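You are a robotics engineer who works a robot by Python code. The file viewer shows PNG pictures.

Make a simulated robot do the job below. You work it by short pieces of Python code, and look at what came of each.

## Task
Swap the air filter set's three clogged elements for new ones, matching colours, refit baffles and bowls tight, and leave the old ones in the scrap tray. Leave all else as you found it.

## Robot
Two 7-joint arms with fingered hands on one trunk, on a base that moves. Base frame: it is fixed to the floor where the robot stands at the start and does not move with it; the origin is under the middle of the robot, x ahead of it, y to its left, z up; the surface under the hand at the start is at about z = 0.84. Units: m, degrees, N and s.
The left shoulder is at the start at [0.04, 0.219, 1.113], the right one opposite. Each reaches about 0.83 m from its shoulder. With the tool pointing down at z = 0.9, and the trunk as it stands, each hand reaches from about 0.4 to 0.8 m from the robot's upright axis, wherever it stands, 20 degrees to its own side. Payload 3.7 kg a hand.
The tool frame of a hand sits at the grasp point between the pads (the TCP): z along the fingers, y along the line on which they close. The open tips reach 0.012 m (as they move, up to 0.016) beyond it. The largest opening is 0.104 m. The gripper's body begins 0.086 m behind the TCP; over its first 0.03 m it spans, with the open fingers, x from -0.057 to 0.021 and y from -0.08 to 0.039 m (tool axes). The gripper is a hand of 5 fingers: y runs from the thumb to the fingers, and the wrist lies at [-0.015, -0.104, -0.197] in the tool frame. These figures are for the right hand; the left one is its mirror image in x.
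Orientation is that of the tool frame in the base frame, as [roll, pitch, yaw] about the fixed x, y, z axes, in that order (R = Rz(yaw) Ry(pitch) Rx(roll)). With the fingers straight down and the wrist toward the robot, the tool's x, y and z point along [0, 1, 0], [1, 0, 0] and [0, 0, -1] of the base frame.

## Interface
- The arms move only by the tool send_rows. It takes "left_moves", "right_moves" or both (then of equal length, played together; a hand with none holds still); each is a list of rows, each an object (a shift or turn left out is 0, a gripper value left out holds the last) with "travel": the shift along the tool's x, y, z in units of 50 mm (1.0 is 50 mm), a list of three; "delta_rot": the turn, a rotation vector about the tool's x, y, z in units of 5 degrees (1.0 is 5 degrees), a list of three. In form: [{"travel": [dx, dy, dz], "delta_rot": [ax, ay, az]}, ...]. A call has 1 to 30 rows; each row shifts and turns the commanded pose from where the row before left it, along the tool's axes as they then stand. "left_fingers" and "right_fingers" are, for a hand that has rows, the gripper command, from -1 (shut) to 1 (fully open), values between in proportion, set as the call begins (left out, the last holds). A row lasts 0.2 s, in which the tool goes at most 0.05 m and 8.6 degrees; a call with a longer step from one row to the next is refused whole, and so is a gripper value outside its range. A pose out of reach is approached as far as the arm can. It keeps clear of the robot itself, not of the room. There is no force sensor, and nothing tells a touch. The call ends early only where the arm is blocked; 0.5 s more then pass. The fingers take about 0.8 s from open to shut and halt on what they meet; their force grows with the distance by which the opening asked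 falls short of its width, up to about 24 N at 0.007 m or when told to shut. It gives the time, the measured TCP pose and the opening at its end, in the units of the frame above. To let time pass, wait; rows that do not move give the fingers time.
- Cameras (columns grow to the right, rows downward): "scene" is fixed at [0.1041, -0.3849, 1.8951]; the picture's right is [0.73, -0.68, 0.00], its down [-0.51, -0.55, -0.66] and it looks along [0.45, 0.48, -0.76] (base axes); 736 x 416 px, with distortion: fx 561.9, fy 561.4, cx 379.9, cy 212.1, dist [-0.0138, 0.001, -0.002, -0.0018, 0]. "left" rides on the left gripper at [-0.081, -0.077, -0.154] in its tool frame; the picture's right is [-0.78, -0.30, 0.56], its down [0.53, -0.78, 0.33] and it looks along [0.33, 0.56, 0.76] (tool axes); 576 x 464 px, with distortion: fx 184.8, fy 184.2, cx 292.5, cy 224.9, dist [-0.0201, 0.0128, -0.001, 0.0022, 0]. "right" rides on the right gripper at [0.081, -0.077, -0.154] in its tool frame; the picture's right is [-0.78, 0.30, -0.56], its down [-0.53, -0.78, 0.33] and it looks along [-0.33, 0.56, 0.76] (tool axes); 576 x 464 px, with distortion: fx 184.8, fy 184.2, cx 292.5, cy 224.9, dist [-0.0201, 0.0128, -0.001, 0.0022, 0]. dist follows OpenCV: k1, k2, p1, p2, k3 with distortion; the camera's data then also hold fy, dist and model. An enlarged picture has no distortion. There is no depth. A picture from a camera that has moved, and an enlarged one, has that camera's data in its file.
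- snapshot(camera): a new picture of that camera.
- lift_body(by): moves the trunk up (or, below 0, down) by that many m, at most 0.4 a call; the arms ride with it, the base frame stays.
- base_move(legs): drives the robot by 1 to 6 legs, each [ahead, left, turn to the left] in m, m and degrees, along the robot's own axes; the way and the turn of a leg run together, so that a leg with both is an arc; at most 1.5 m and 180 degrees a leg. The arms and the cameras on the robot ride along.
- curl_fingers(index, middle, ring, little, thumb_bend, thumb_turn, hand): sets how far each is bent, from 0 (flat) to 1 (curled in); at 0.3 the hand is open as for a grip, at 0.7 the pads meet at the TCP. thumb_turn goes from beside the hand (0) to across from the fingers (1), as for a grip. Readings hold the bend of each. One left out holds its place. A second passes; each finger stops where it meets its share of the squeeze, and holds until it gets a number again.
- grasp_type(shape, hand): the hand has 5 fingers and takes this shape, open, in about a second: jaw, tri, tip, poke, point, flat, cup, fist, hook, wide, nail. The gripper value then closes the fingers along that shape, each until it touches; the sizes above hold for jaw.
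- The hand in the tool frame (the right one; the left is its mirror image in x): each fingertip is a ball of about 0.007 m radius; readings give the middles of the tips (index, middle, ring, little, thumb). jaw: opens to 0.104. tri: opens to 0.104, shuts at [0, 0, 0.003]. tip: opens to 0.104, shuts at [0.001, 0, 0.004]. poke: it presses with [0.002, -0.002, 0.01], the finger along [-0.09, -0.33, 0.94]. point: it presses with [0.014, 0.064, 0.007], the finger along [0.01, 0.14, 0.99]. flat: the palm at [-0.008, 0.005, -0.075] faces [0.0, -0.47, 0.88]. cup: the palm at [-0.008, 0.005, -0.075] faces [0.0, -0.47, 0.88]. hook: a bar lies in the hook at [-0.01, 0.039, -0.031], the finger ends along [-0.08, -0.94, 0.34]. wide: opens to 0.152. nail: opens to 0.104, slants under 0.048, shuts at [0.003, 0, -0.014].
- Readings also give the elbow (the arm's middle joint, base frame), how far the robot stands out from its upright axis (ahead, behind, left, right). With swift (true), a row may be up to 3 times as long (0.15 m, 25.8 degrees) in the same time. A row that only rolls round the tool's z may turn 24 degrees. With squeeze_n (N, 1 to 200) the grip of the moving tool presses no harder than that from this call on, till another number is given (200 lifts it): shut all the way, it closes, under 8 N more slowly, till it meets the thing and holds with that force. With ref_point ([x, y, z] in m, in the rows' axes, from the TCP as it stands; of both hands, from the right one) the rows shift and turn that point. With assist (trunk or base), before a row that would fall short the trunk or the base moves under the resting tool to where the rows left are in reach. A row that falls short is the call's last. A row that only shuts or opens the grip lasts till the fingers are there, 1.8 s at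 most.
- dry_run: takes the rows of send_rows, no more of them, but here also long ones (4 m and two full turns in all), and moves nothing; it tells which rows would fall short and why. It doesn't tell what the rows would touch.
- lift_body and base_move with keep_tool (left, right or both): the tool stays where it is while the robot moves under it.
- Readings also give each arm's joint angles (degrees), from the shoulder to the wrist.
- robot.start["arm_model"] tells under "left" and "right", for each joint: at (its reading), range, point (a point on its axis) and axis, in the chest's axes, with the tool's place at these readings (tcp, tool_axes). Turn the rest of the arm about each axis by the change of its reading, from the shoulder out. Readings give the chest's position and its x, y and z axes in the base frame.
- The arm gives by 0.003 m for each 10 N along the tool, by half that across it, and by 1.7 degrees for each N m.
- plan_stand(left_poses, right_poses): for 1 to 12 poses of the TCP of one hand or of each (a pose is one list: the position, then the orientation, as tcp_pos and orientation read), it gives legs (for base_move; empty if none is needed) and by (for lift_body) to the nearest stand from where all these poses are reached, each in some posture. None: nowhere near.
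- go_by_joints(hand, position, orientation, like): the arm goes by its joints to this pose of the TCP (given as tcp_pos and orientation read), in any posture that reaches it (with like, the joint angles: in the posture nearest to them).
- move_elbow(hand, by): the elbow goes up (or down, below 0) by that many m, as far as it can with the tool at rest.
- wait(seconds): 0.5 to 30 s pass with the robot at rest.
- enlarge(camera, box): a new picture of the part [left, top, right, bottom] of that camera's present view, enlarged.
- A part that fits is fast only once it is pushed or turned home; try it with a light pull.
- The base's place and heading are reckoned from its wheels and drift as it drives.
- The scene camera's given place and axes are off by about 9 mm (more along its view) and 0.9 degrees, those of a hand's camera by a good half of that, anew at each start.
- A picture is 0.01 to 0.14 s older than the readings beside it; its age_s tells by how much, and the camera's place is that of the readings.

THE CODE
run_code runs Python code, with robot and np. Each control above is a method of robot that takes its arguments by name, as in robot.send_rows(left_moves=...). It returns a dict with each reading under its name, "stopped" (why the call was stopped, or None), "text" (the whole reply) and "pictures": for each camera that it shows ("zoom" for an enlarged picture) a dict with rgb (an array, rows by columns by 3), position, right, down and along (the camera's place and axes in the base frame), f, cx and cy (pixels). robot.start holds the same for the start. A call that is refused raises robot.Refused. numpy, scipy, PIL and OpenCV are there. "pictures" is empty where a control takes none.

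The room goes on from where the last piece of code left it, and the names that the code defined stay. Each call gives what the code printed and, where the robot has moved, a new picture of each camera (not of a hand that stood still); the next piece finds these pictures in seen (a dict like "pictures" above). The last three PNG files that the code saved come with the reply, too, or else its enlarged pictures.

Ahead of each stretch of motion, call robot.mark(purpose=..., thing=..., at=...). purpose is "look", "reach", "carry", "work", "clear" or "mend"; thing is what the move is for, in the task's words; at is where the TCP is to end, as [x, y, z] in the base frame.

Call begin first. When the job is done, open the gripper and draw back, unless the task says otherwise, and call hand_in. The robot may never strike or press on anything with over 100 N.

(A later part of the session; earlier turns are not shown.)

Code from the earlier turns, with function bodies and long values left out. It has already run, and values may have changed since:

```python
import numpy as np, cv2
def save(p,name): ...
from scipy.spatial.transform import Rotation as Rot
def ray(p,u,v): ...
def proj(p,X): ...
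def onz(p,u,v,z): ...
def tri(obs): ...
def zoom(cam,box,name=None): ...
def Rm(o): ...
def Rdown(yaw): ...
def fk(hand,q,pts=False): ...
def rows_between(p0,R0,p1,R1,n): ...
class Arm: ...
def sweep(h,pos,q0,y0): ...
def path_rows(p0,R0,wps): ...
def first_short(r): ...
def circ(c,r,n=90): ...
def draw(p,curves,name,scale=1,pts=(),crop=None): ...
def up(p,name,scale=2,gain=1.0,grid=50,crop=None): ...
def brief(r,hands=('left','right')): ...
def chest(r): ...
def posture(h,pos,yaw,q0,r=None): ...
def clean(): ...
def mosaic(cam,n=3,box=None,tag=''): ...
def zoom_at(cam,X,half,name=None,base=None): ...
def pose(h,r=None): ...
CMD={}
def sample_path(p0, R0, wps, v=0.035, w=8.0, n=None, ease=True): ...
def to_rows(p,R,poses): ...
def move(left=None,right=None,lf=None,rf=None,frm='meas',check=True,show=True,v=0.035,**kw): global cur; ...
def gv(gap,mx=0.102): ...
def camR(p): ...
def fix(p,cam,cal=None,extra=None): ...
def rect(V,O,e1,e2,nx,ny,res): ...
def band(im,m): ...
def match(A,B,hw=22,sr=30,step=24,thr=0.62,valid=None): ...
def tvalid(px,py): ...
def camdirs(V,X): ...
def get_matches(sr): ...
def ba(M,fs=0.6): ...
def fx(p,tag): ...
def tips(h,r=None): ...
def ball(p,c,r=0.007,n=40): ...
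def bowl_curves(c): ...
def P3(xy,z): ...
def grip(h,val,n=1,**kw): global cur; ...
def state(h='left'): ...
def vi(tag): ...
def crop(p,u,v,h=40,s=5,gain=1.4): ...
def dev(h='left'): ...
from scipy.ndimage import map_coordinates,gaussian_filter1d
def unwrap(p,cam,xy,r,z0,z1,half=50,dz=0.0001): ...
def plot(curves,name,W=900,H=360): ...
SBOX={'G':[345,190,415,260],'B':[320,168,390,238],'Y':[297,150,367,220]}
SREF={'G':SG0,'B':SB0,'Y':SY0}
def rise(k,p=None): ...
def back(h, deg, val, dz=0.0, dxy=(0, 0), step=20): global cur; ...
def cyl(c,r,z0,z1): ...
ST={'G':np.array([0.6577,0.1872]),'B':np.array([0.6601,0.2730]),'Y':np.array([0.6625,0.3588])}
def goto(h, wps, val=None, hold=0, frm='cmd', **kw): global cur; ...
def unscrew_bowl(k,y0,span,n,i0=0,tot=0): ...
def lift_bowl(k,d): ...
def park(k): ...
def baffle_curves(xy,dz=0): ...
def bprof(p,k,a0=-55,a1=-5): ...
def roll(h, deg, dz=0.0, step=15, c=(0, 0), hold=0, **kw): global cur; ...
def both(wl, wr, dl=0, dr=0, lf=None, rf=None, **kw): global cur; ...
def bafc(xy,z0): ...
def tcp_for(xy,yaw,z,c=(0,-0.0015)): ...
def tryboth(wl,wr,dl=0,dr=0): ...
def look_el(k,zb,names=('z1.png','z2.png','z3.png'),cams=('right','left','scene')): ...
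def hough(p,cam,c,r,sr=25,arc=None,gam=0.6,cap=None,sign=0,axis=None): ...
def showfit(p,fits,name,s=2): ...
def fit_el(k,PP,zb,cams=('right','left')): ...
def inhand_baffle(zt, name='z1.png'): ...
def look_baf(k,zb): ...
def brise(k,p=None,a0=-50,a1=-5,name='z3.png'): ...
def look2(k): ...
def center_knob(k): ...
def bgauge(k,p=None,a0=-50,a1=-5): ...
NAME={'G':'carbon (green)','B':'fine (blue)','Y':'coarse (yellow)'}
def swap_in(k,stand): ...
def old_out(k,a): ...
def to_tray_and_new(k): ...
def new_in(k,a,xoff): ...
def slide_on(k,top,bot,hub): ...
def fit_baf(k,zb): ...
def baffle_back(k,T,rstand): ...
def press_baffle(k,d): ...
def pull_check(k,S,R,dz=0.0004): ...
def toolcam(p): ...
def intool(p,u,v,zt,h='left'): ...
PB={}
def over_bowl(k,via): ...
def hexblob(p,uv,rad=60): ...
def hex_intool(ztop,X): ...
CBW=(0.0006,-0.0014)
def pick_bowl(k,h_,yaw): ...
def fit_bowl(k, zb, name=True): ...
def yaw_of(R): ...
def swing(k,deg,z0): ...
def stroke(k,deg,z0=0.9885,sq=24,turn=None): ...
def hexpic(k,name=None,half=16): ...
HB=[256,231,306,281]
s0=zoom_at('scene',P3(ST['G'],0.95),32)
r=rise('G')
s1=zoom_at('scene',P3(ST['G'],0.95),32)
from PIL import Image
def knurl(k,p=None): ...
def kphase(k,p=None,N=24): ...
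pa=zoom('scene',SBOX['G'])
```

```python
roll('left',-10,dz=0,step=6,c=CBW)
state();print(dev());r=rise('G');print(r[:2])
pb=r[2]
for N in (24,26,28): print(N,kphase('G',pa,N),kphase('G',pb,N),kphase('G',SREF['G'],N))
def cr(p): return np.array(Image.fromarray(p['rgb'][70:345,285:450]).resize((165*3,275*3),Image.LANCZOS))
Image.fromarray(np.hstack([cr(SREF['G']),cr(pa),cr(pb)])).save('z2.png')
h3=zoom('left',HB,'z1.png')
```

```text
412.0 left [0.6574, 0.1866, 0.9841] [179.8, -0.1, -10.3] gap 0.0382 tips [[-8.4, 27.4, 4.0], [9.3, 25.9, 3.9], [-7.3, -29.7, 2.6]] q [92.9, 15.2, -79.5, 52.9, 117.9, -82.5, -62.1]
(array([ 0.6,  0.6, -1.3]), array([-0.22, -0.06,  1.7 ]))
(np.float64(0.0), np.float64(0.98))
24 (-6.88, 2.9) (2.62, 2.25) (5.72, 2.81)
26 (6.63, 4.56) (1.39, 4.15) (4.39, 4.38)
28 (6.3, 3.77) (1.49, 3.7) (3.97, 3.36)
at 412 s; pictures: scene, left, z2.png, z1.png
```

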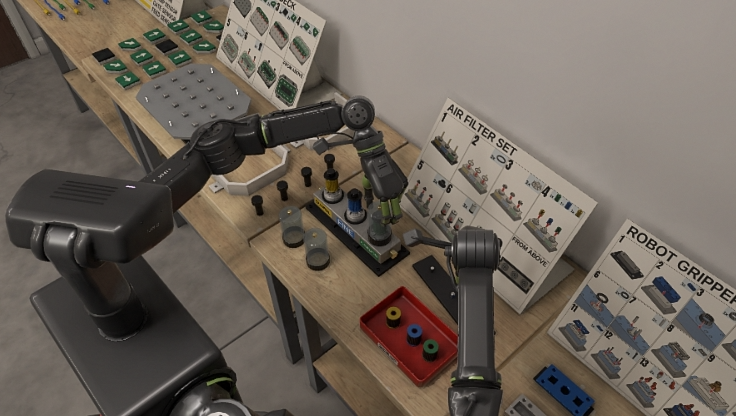

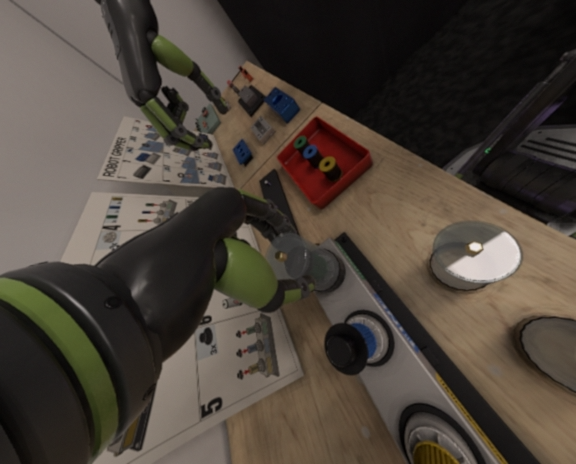

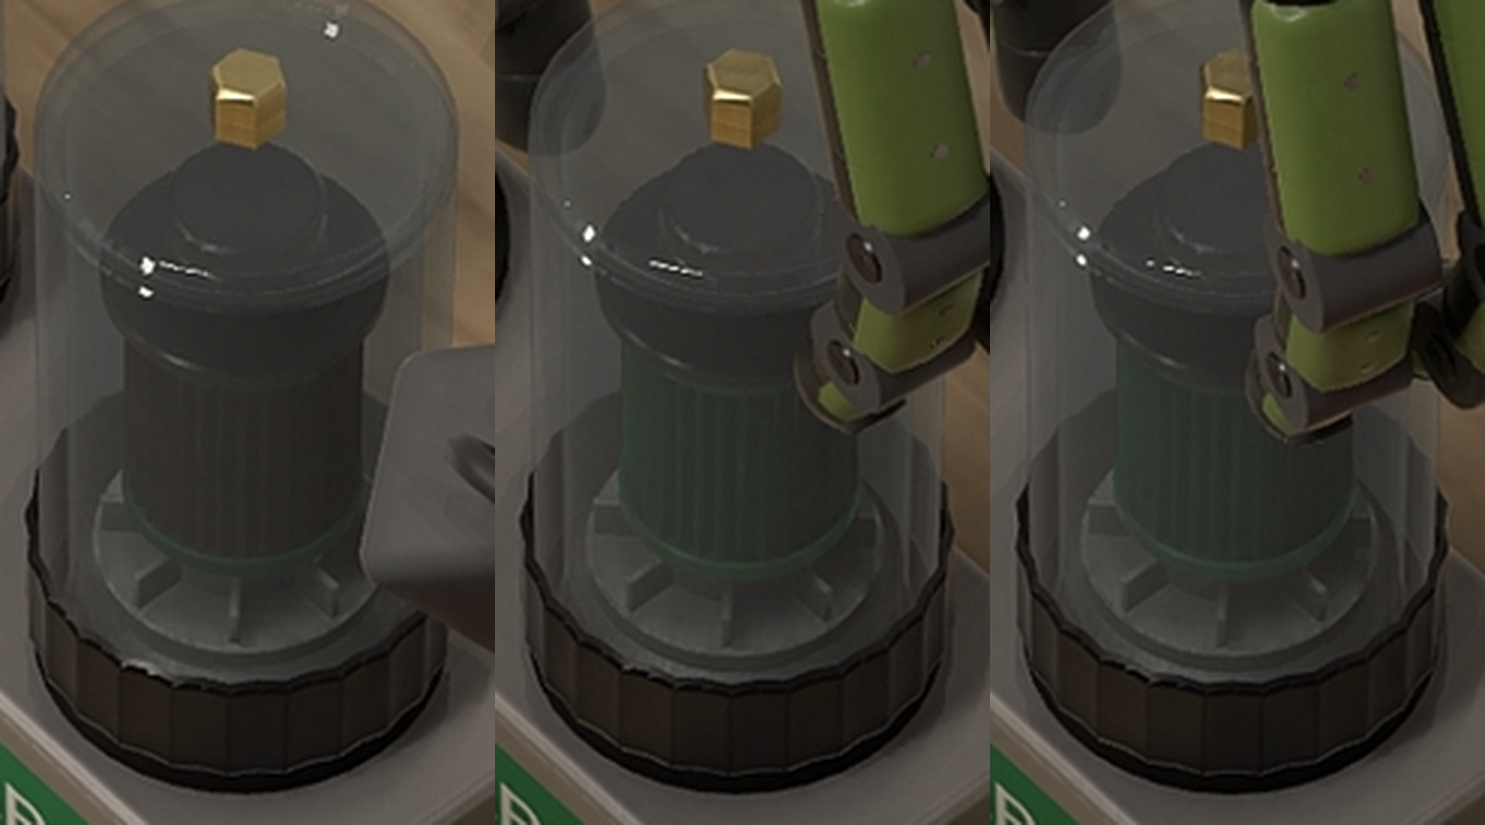

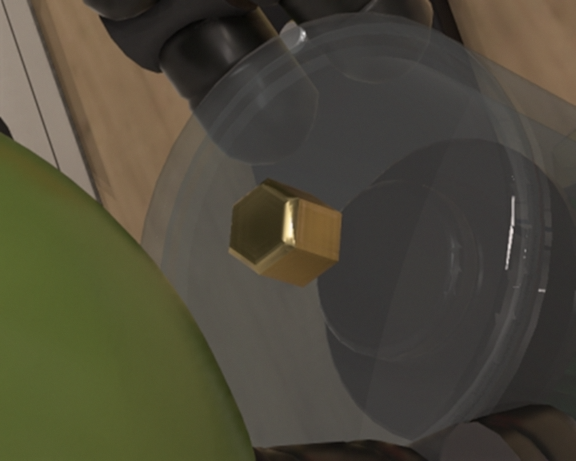

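```python
p,R=CMD['left']
goto('left',[(p+[0,0,0.003],R,0.003)])
r=rise('G');print(r[:2],kphase('G',r[2],26))
```

```text
412.9 left [0.6576, 0.1868, 0.9844] [179.8, 0.1, -10.3] gap 0.038 tips [[-8.5, 26.6, 3.7], [9.3, 25.9, 3.9], [-7.3, -29.7, 2.6]] q [92.9, 15.2, -79.4, 52.9, 117.9, -82.8, -62.0]
  dev [ 0.8  0.8 -4. ] [-0.18  0.14  1.7 ]
(np.float64(0.0), np.float64(0.98)) (1.26, 4.16)
at 413 s; pictures: scene, 1016_zoom.png
```

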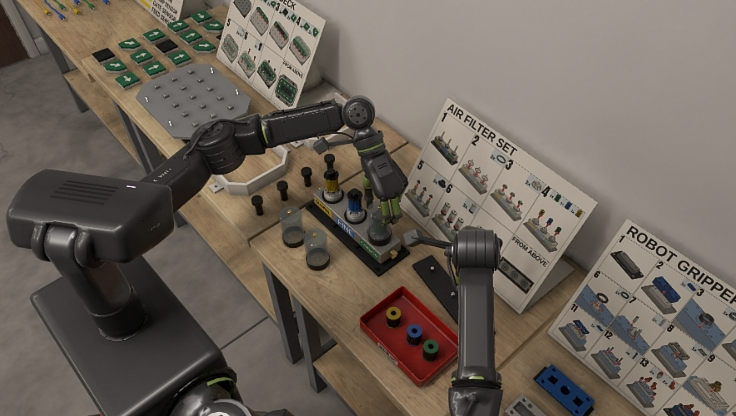

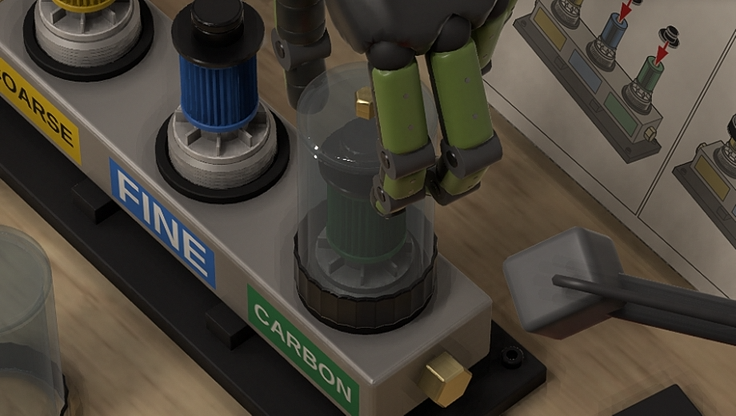

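```python
p,R=CMD['left']
robot.mark(purpose='clear',thing=NAME['G']+" station's bowl",at=[float(p[0]),float(p[1]),1.035])
goto('left',[(P3(p,1.035),Rdown(5),0.025)],val=gv(0.064),hold=2)
r=rise('G');print(r[:2],kphase('G',r[2],26))
a,b=over_bowl('B',[(P3((0.60,0.222),1.045),Rdown(55))])
h_,hp,uc=hex_intool(0.9462,P3(PB['B'],0.93));print('hex',(np.array(h_)*1000).round(1),uc)
Image.fromarray(hp['rgb']).save('z2.png')
```

```text
415.4 left [0.6601, 0.1852, 1.0344] [179.9, 0.1, 5.2] gap 0.0656 tips [[-9.5, 39.7, 3.7], [9.7, 40.1, 4.1], [-0.2, -40.9, 2.5]] q [99.7, 19.5, -82.5, 61.1, 117.4, -75.5, -42.5]
  dev [ 3.3 -0.8 -0.6] [-0.11  0.09  0.2 ]
(np.float64(0.0), np.float64(0.97)) (2.67, 4.57)
418.8 left [0.5358, 0.262, 0.9573] [179.9, 0.2, 99.9] gap 0.0669 tips [[-9.2, 40.6, 4.0], [8.3, 40.9, 4.1], [-0.2, -40.9, 2.5]] q [117.0, 33.3, -109.7, 125.0, 68.5, -80.5, 104.1]
  dev [ 0.7 -1.3 -0.7] [-0.18 -0.13 -0.1 ]
top [ 3.6 -0.9 20.8] foot [  3.8  -0.4 114.5]
hex [ 3.  -1.1 15.8] (array([259.6853, 220.6885]), array([[252., 197.],
       [272., 203.],
       [280., 206.],
       [282., 207.],
       [284., 209.],
       [285., 214.],
       [286., 223.],
       [286., 230.],
       [271., 245.],
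       [268., 245.],
       [264., 244.],
       [254., 241.],
       [242., 236.],
       [236., 233.],
       [235., 230.],
       [233., 212.],
       [233., 211.],
       [247., 197.]]))
at 419 s; pictures: scene, left, z1.png, z2.png
```

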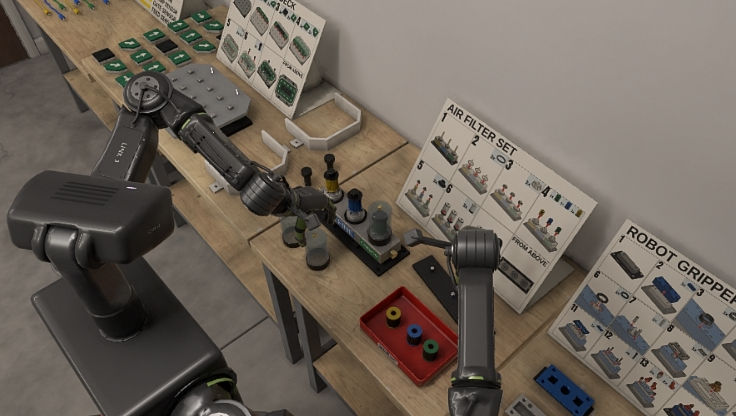

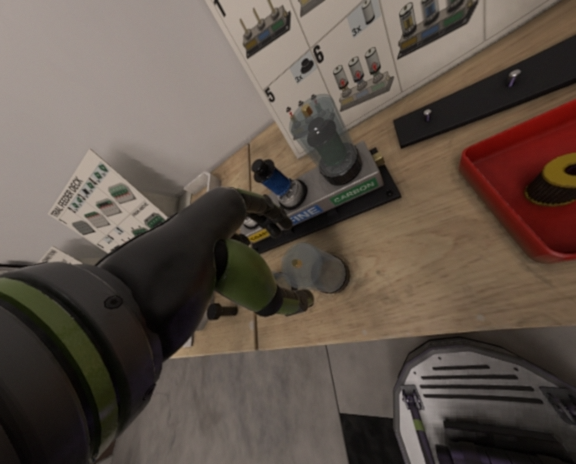

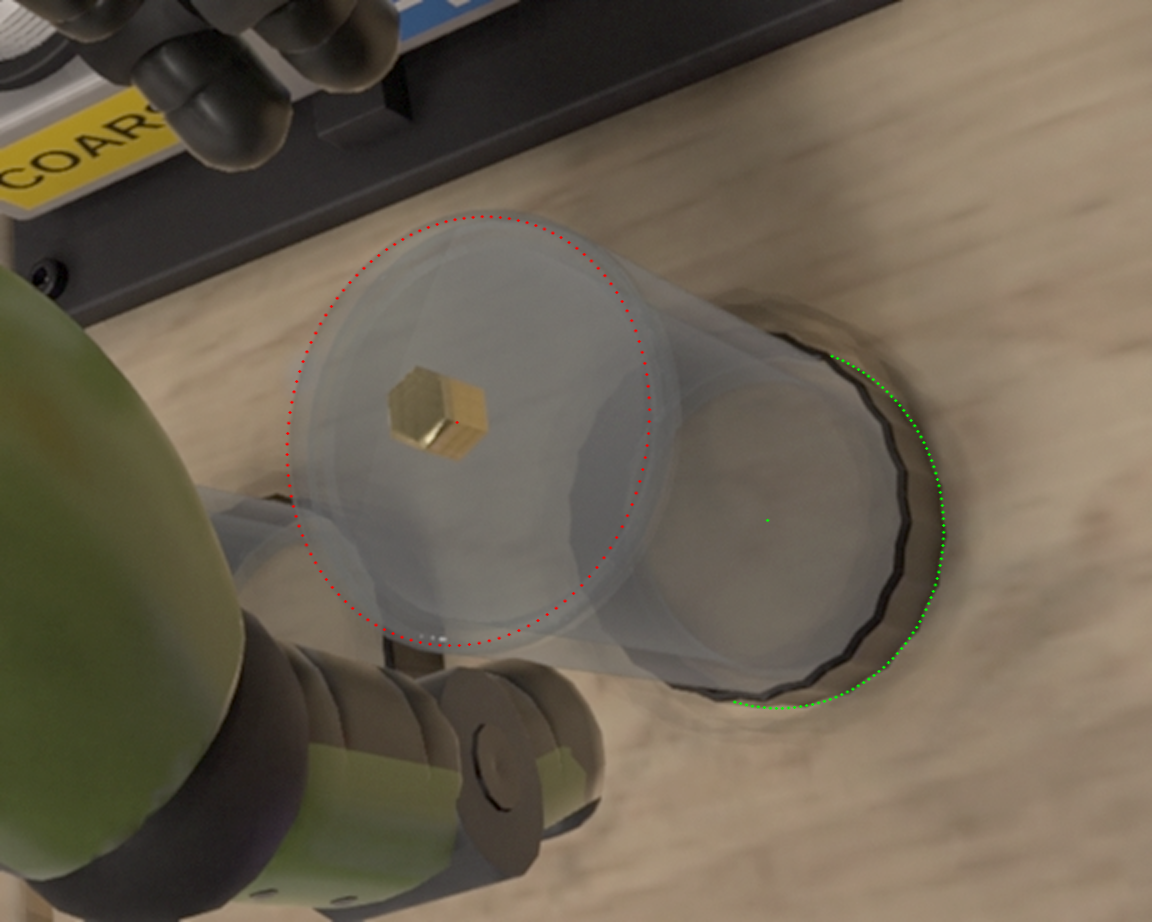

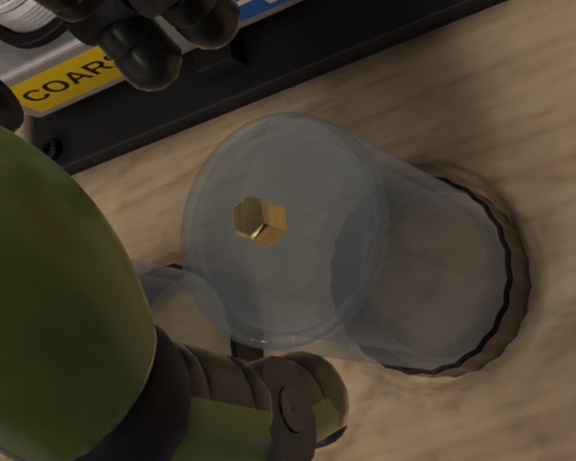

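```python
h_=np.array([0.0033,-0.001])
pick_bowl('B',h_,171)
o1,o2=fit_bowl('B',1.085-0.0835)
```

```text
420.5 left [0.537, 0.2634, 0.927] [179.9, 0.2, 99.9] gap 0.0628 tips [[-8.7, 39.0, 4.0], [8.8, 38.1, 4.4], [0.3, -39.0, 2.9]] q [113.7, 32.8, -112.8, 125.6, 63.1, -79.0, 107.2]
  dev [ 2.  -2.7  0.5] [-0.18 -0.13 -0.1 ]
422.6 left [0.5369, 0.2634, 0.9266] [179.9, 0.2, 99.9] gap 0.0436 tips [[-8.5, 27.1, 3.9], [9.0, 28.5, 3.9], [-0.7, -31.0, 3.5]] q [113.6, 32.8, -112.8, 125.6, 63.1, -79.0, 107.2]
425.5 left [0.6626, 0.2725, 1.0845] [-179.8, -0.3, 171.2] gap 0.0435 tips [[-8.5, 27.1, 3.9], [9.0, 28.5, 3.9], [-0.7, -31.0, 3.5]] q [120.6, 1.6, -113.9, 54.1, 96.4, -112.5, 120.8]
  dev [ 1.7 -1.8 -0.5] [-0.15  0.33  0.2 ]
ring underside - axis mm [-0.8 -3.5 99.2] [0.3 0.5 0.5]
ring top - axis mm [-1.  -2.7 98.3] [0.3 0.1 0.3]
at 425 s; pictures: scene, left, z1.png, z2.png, z3.png
```

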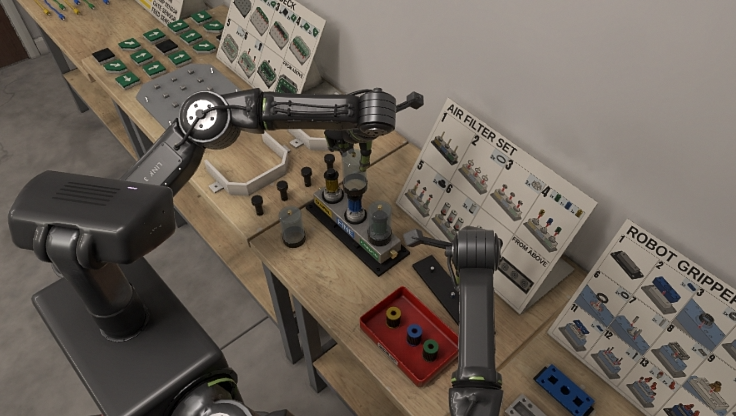

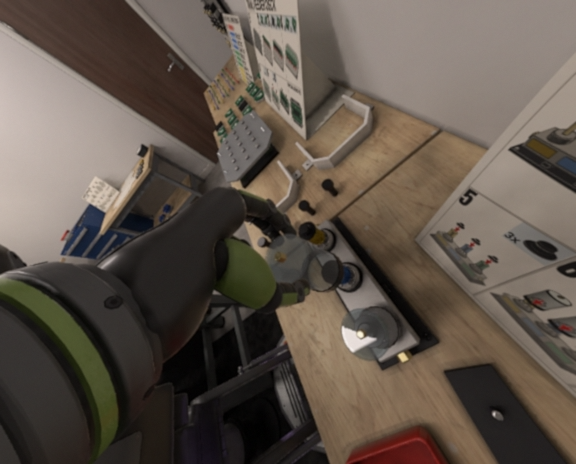

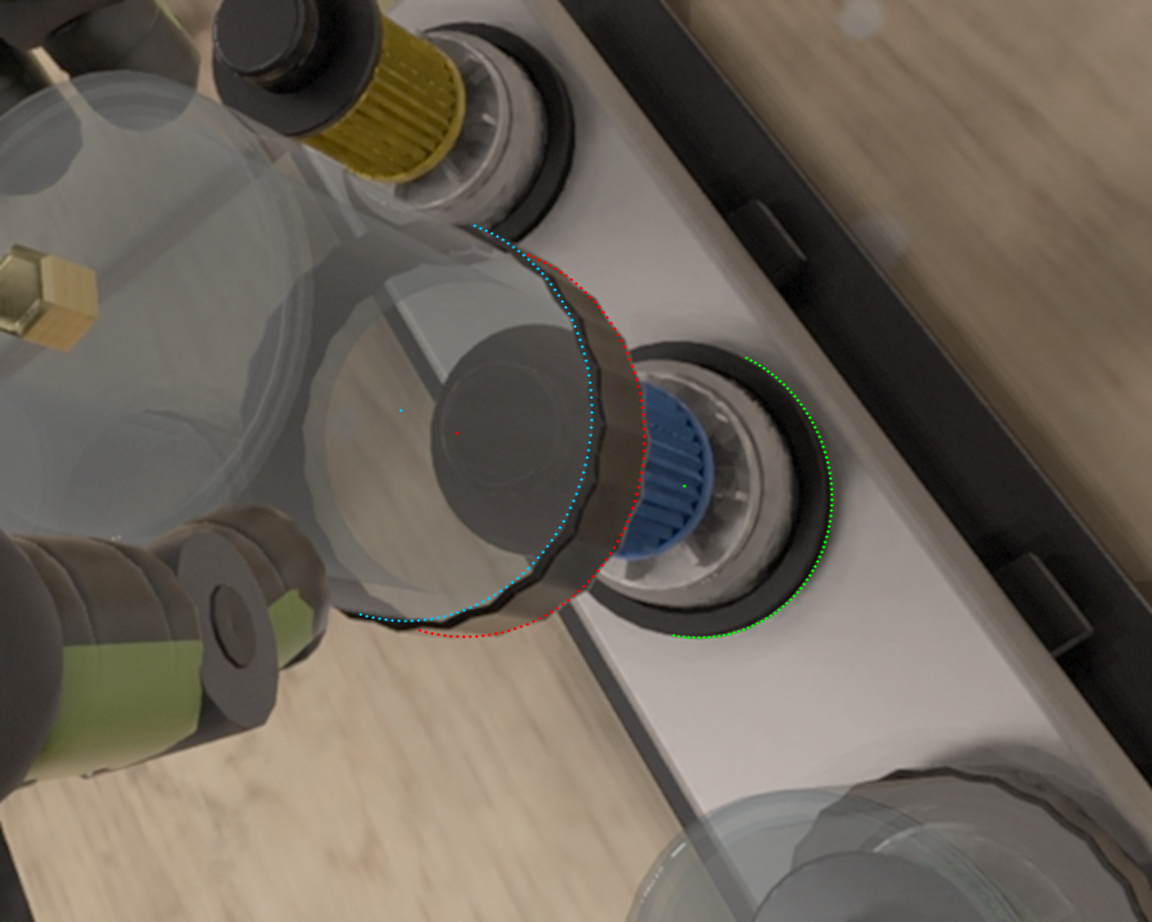

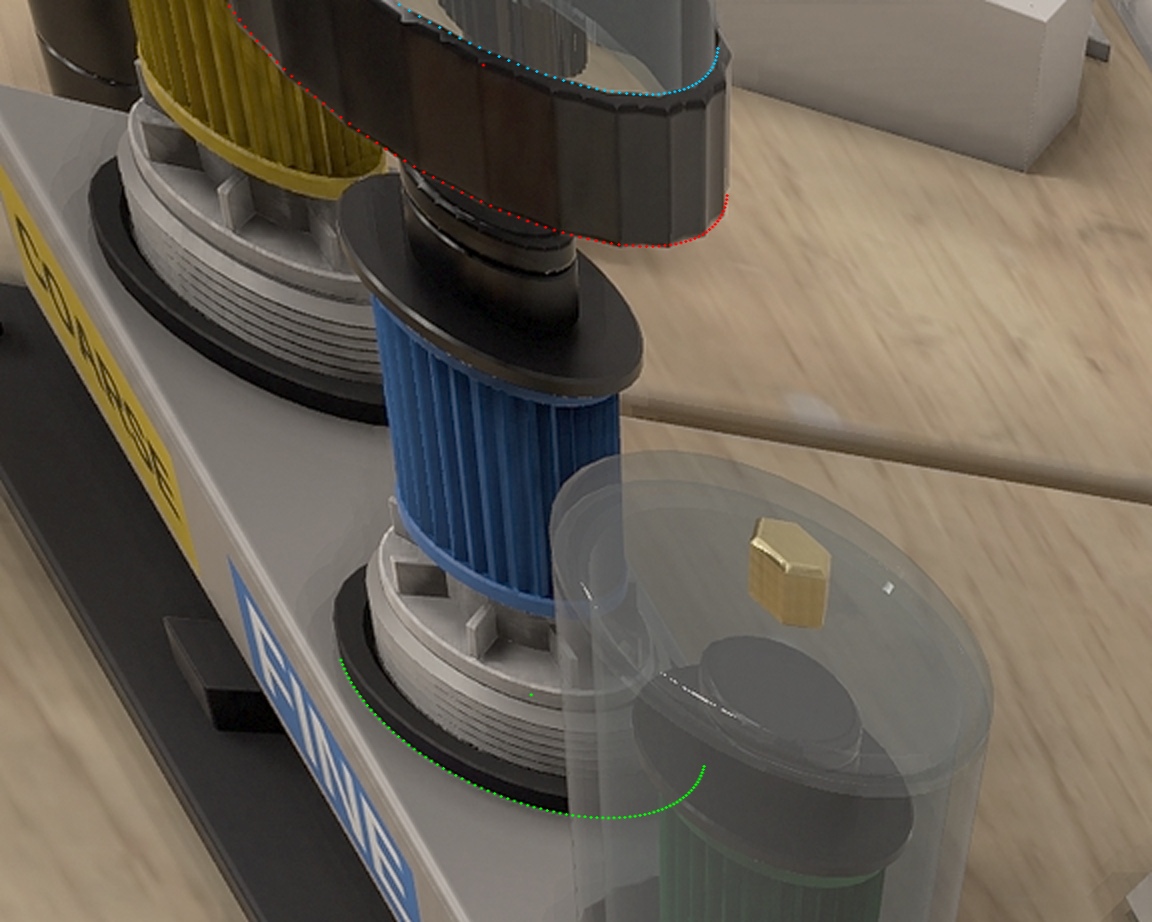

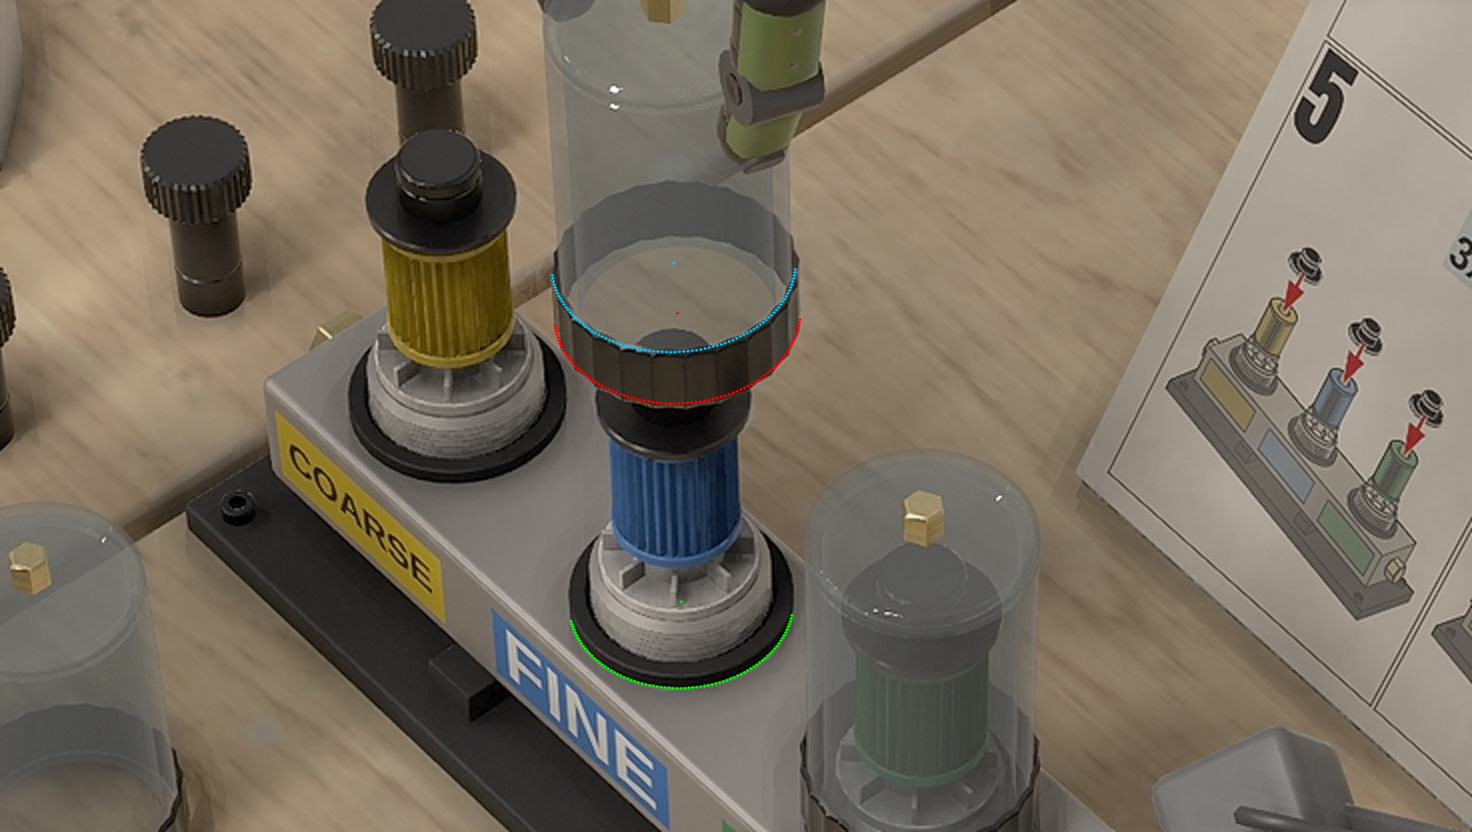

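```python
zc=CMD['left'][0][2]
h_,hp,uc=hex_intool(zc+0.0197+0.0015,P3(ST['B'],zc+0.005));print('hex in tool',(np.array(h_)*1000).round(1))
p,R=CMD['left'];p=p+[0.0007,0.0027,0]
goto('left',[(P3(p,1.072),R,0.008),(P3(p,1.02),R,0.02),(P3(p,1.006),R,0.01)])
o1,o2=fit_bowl('B',1.006-0.0820)
print(rise('B')[:2])
```

```text
hex in tool [  0.9  -2.  -17.2]
428.0 left [0.6635, 0.2762, 1.005] [-179.9, -0.2, 171.1] gap 0.0435 tips [[-8.5, 27.1, 3.9], [9.0, 28.5, 3.9], [-0.7, -31.0, 3.5]] q [114.5, 4.5, -115.9, 62.9, 94.6, -106.1, 129.3]
  dev [ 1.9 -0.8 -1. ] [-0.07  0.21  0.1 ]
ring underside - axis mm [ 0.3 -0.  20.1] [0.6 0.5 0.2]
ring top - axis mm [-0.7  0.8 18.9] [0.3 0.3 0.3]
(np.float64(17.4), np.float64(0.6))
at 428 s; pictures: scene, left, z1.png, z2.png, z3.png
```

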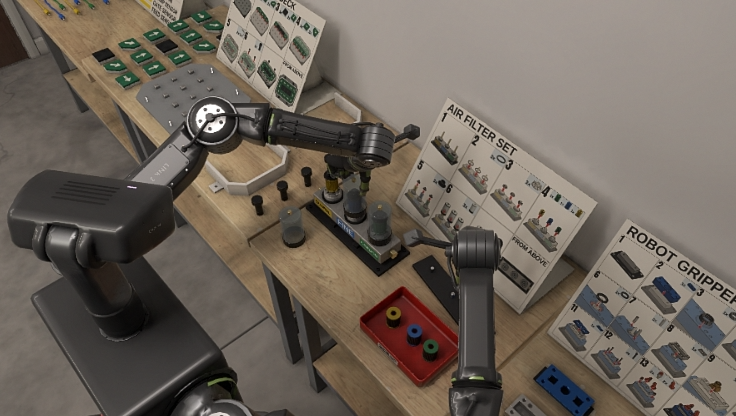

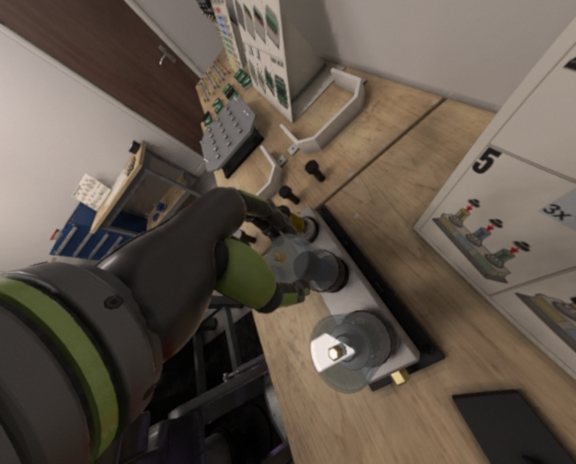

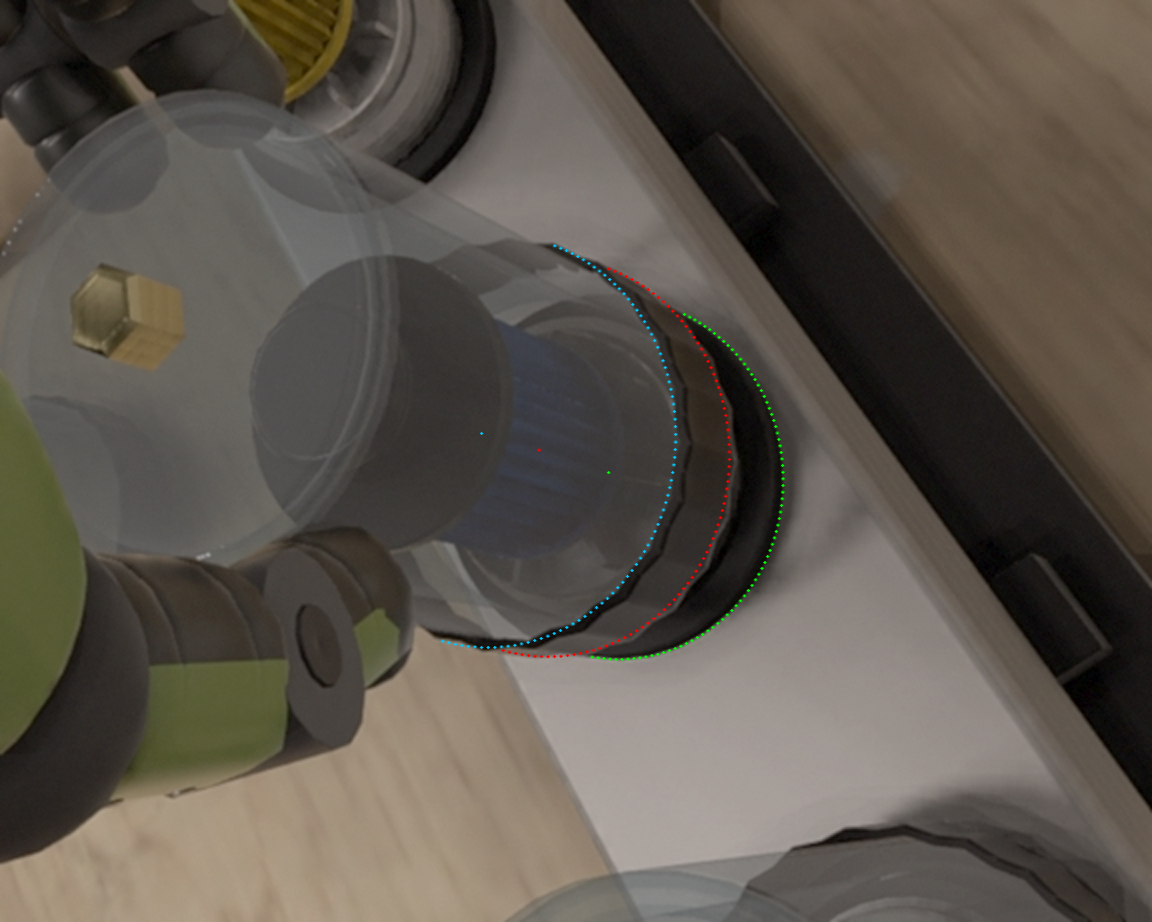

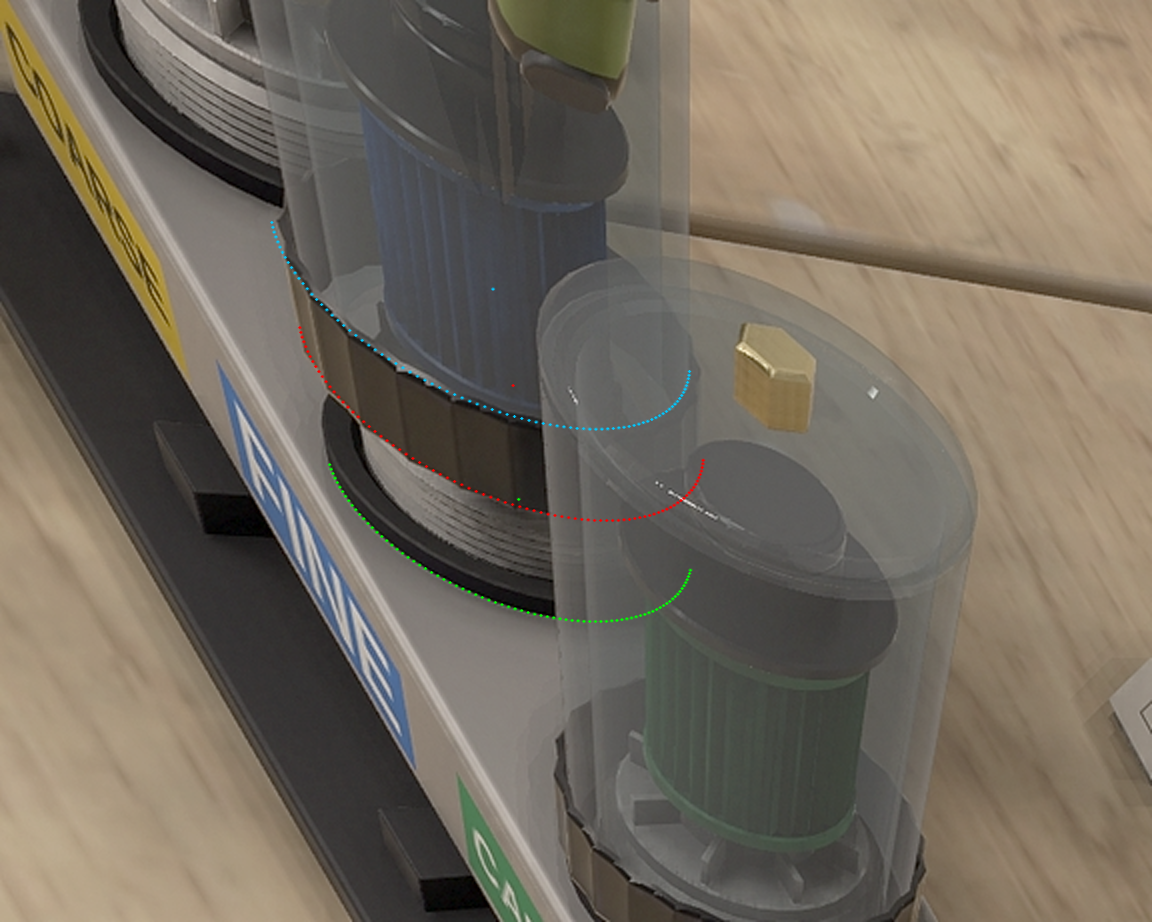

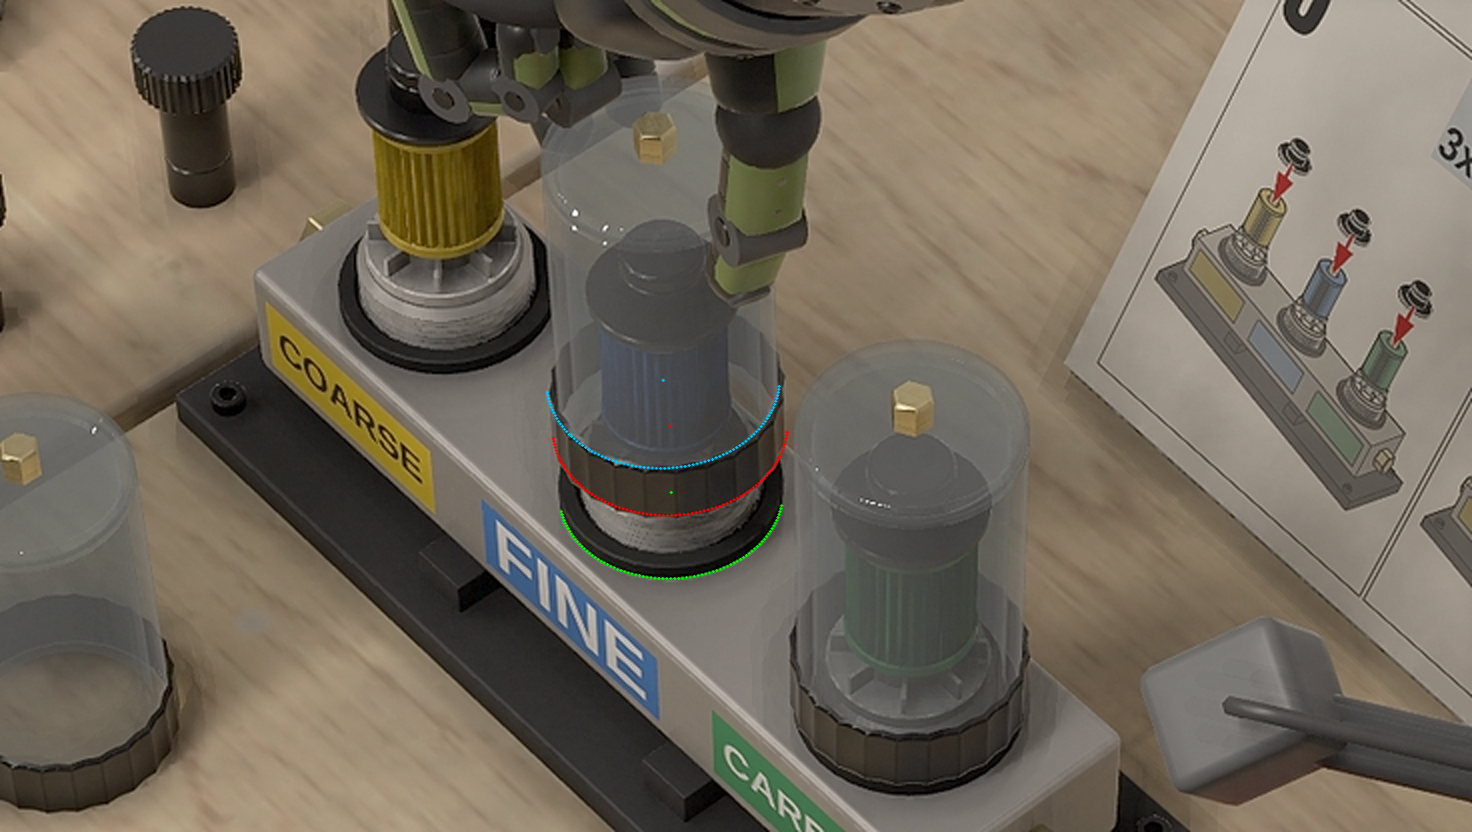

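```python
p,R=CMD['left']
goto('left',[(P3(p,0.9915),R,0.005)])
r=rise('B');print('seated',r[:2])
```

```text
429.1 left [0.6624, 0.2749, 0.9929] [-180.0, -0.1, 171.0] gap 0.0435 tips [[-9.6, 26.2, 4.4], [9.0, 27.8, 3.4], [-0.5, -32.3, 3.3]] q [113.4, 4.8, -116.1, 63.7, 93.9, -105.2, 130.5]
  dev [ 0.8 -2.1  1.4] [0.02 0.1  0.  ]
seated (np.float64(5.9), np.float64(0.95))
at 429 s; pictures: scene, left, 1054_zoom.png
```

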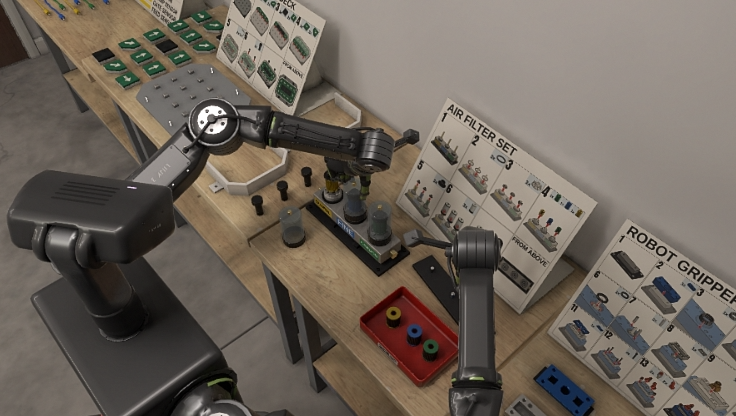

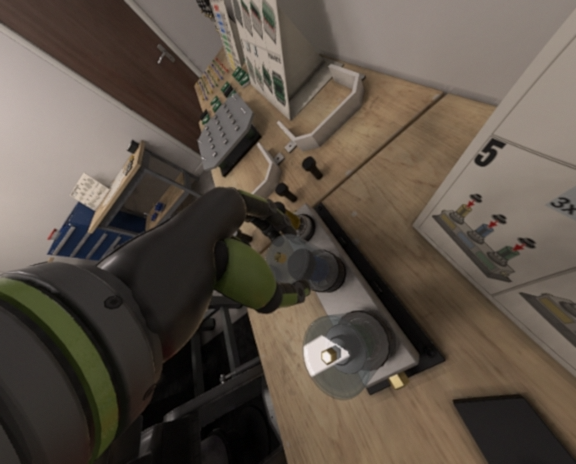

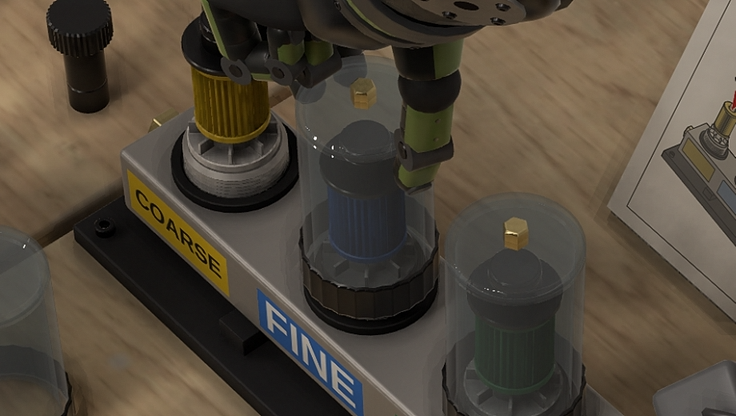

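```python
OFF={'G':np.zeros(2),'B':np.array([0.0004,0.0016]),'Y':np.zeros(2)}
def swing(k,deg,z0):
    p,R=CMD['left'];R1=Rot.from_euler('z',deg,degrees=True).as_matrix()@R
    T=P3(np.array(ST[k])+OFF[k],z0)-R1@np.array([*CBW,0.])
    back('left',deg,gv(0.063),dz=T[2]-p[2],dxy=(T[0]-p[0],T[1]-p[1]))
p,R=CMD['left']
robot.mark(purpose='work',thing=NAME['B']+" station's bowl",at=[float(p[0]),float(p[1]),0.986])
roll('left',-186,dz=-0.001,step=17,c=(0.0006,-0.002))
state();print(dev())
r=rise('B');print('rise',r[:2])
if abs(r[0]-4.9)<0.45:
    for i in range(4):
        prev=r[0]
        r=stroke('B',186,z0=CMD['left'][0][2])
        if abs((prev-r[0])-1.03)>0.4: print('unexpected');break
state()
```

```text
432.0 left [0.6579, 0.2733, 0.993] [179.6, 0.4, -14.8] gap 0.0426 tips [[-9.6, 26.2, 4.4], [9.3, 27.6, 4.1], [-0.5, -32.3, 3.3]] q [96.4, 23.3, -86.3, 51.2, 126.8, -88.8, -74.3]
(array([-1.7, -0. ,  2.5]), array([-0.28,  0.49,  0.2 ]))
rise (np.float64(5.0), np.float64(0.95))
440.1 gap 0.041 0.0383 rise (np.float64(4.0), np.float64(0.93)) dev [ 2.1 -1.  -0.3] [-0.61  0.06  0.3 ] [0.6596 0.2734 0.9895]
447.9 gap 0.0437 0.0379 rise (np.float64(2.9), np.float64(0.91)) dev [ 1.4 -0.2  0.3] [-0.32 -0.02 -0.  ] [0.6596 0.2734 0.9884]
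456.2 gap 0.0399 0.0389 rise (np.float64(2.0), np.float64(0.94)) dev [ 1.3 -1.2 -1.9] [-0.02  0.32  0.1 ] [0.6596 0.2734 0.9874]
464.6 gap 0.0455 0.0378 rise (np.float64(0.9), np.float64(0.99)) dev [ 0.  -1.3 -0.4] [-0.22 -0.05  0.1 ] [0.6596 0.2734 0.9864]
464.6 left [0.6596, 0.2721, 0.986] [179.8, -0.1, -14.9] gap 0.0378 tips [[-9.5, 24.7, 3.5], [9.0, 27.8, 4.4], [-0.7, -31.3, 3.1]] q [96.1, 23.6, -87.0, 52.0, 126.8, -87.6, -74.9]
at 465 s; pictures: scene, left, 1070_zoom.png, 1076_zoom.png, 1082_zoom.png
```

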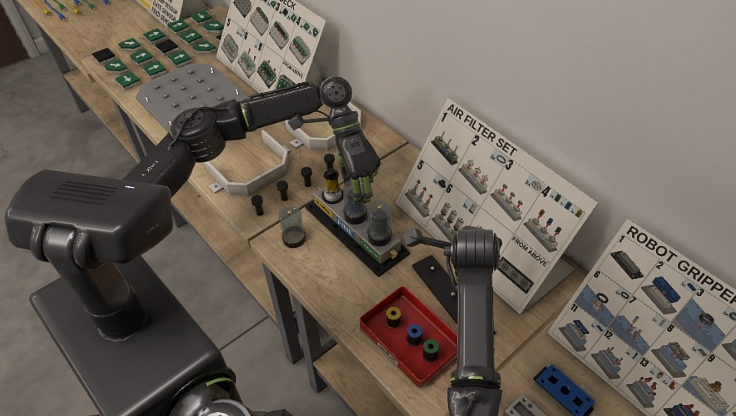

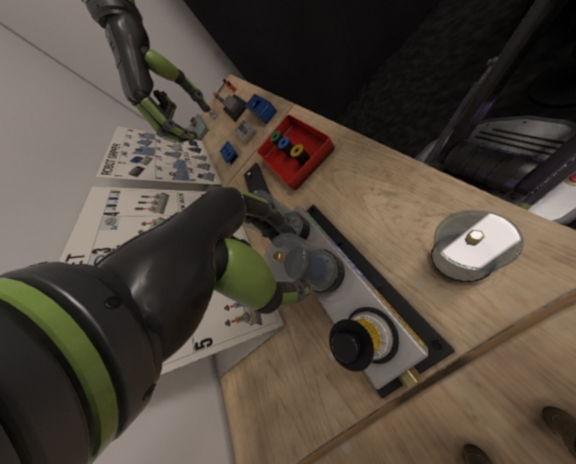

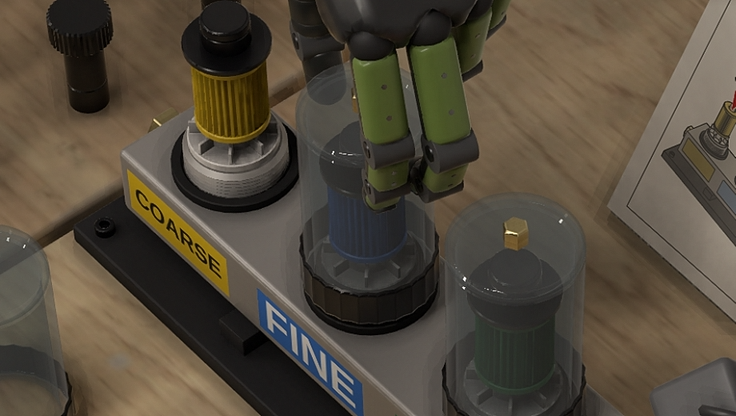

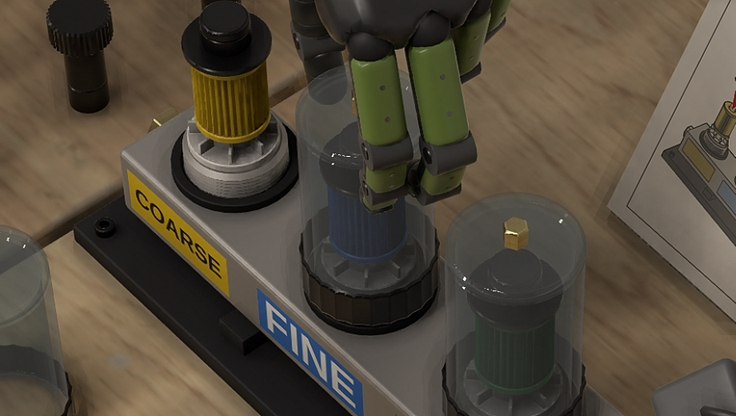

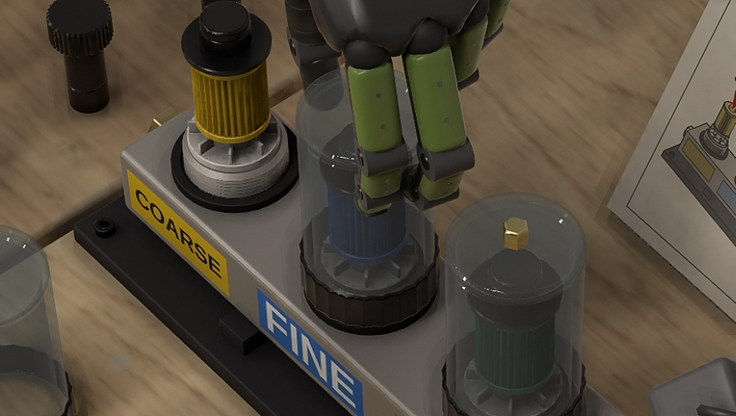

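```python
print([(j['range']) for j in robot.start['arm_model']['left']['joints']] if 'joints' in robot.start['arm_model']['left'] else robot.start['arm_model']['left'])
p,R=CMD['left']
for deg in (196,202,210):
    n=int(np.ceil(deg/20+0.9));w=np.ones(n);w[0]=0.5;w[-1]=0.6;w/=w.sum();s=np.cumsum(w)
    poses=[(p,R)]+[(p+np.array([0.002,0.002,0])*x,Rot.from_euler('z',deg*x,degrees=True).as_matrix()@R) for x in s]
    rows=to_rows(p,R,poses)
    for r_ in rows: r_['delta_rot'][0]=r_['delta_rot'][1]=0.0
    print(deg,robot.dry_run(left_moves=rows)['text'][:400])
```

```text
{'at': [2.68, 105.05, 25.34, 119.42, 95.8, -75.01, 36.25], 'range': [[-66.0, 170.0], [-23.0, 147.0], [-147.0, 147.0], [2.0, 144.0], [-164.0, 164.0], [-115.0, 115.0], [-172.0, 172.0]], 'point': [[0.0297, 0.1497, 0.0], [0.0297, 0.2182, 0.0001], [0.0283, 0.3101, 0.0248], [0.0427, 0.5222, 0.0918], [0.1235, 0.4844, 0.1268], [0.2774, 0.3707, 0.1817], [0.3113, 0.3708, 0.1384]], 'axis': [[0.0, -1.0, -0.0009], [0.9984, 0.0, 0.056], [0.0146, -0.9655, -0.26], [0.4762, 0.2354, -0.8472], [-0.773, 0.5713, -0.2758], [-0.4651, -0.806, -0.3661], [-0.6167, -0.0017, 0.7872]], 'slides': [False, False, False, False, False, False, False], 'tcp': [0.3855, 0.3561, -0.0136], 'tool_axes': [[-0.0005, 1.0, 0.0017], [0.9998, 0.0004, 0.0188], [0.0188, 0.0018, -0.9998]]}
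196 every row is in reach
left fingertips at the last pose, as now bent (base frame): [[0.672, 0.298, 0.981], [0.654, 0.3, 0.981], [0.639, 0.268, 1.05], [0.627, 0.267, 1.055], [0.665, 0.241, 0.982]]
202 every row is in reach
left fingertips at the last pose, as now bent (base frame): [[0.669, 0.299, 0.981], [0.651, 0.299, 0.981], [0.639, 0.265, 1.05], [0.628, 0.263, 1.055], [0.668, 0.242, 0.982]]
210 every row is in reach
left fingertips at the last pose, as now bent (base frame): [[0.666, 0.3, 0.981], [0.648, 0.297, 0.981], [0.641, 0.262, 1.05], [0.629, 0.258, 1.055], [0.673, 0.243, 0.982]]
at 465 s; pictures: scene
```

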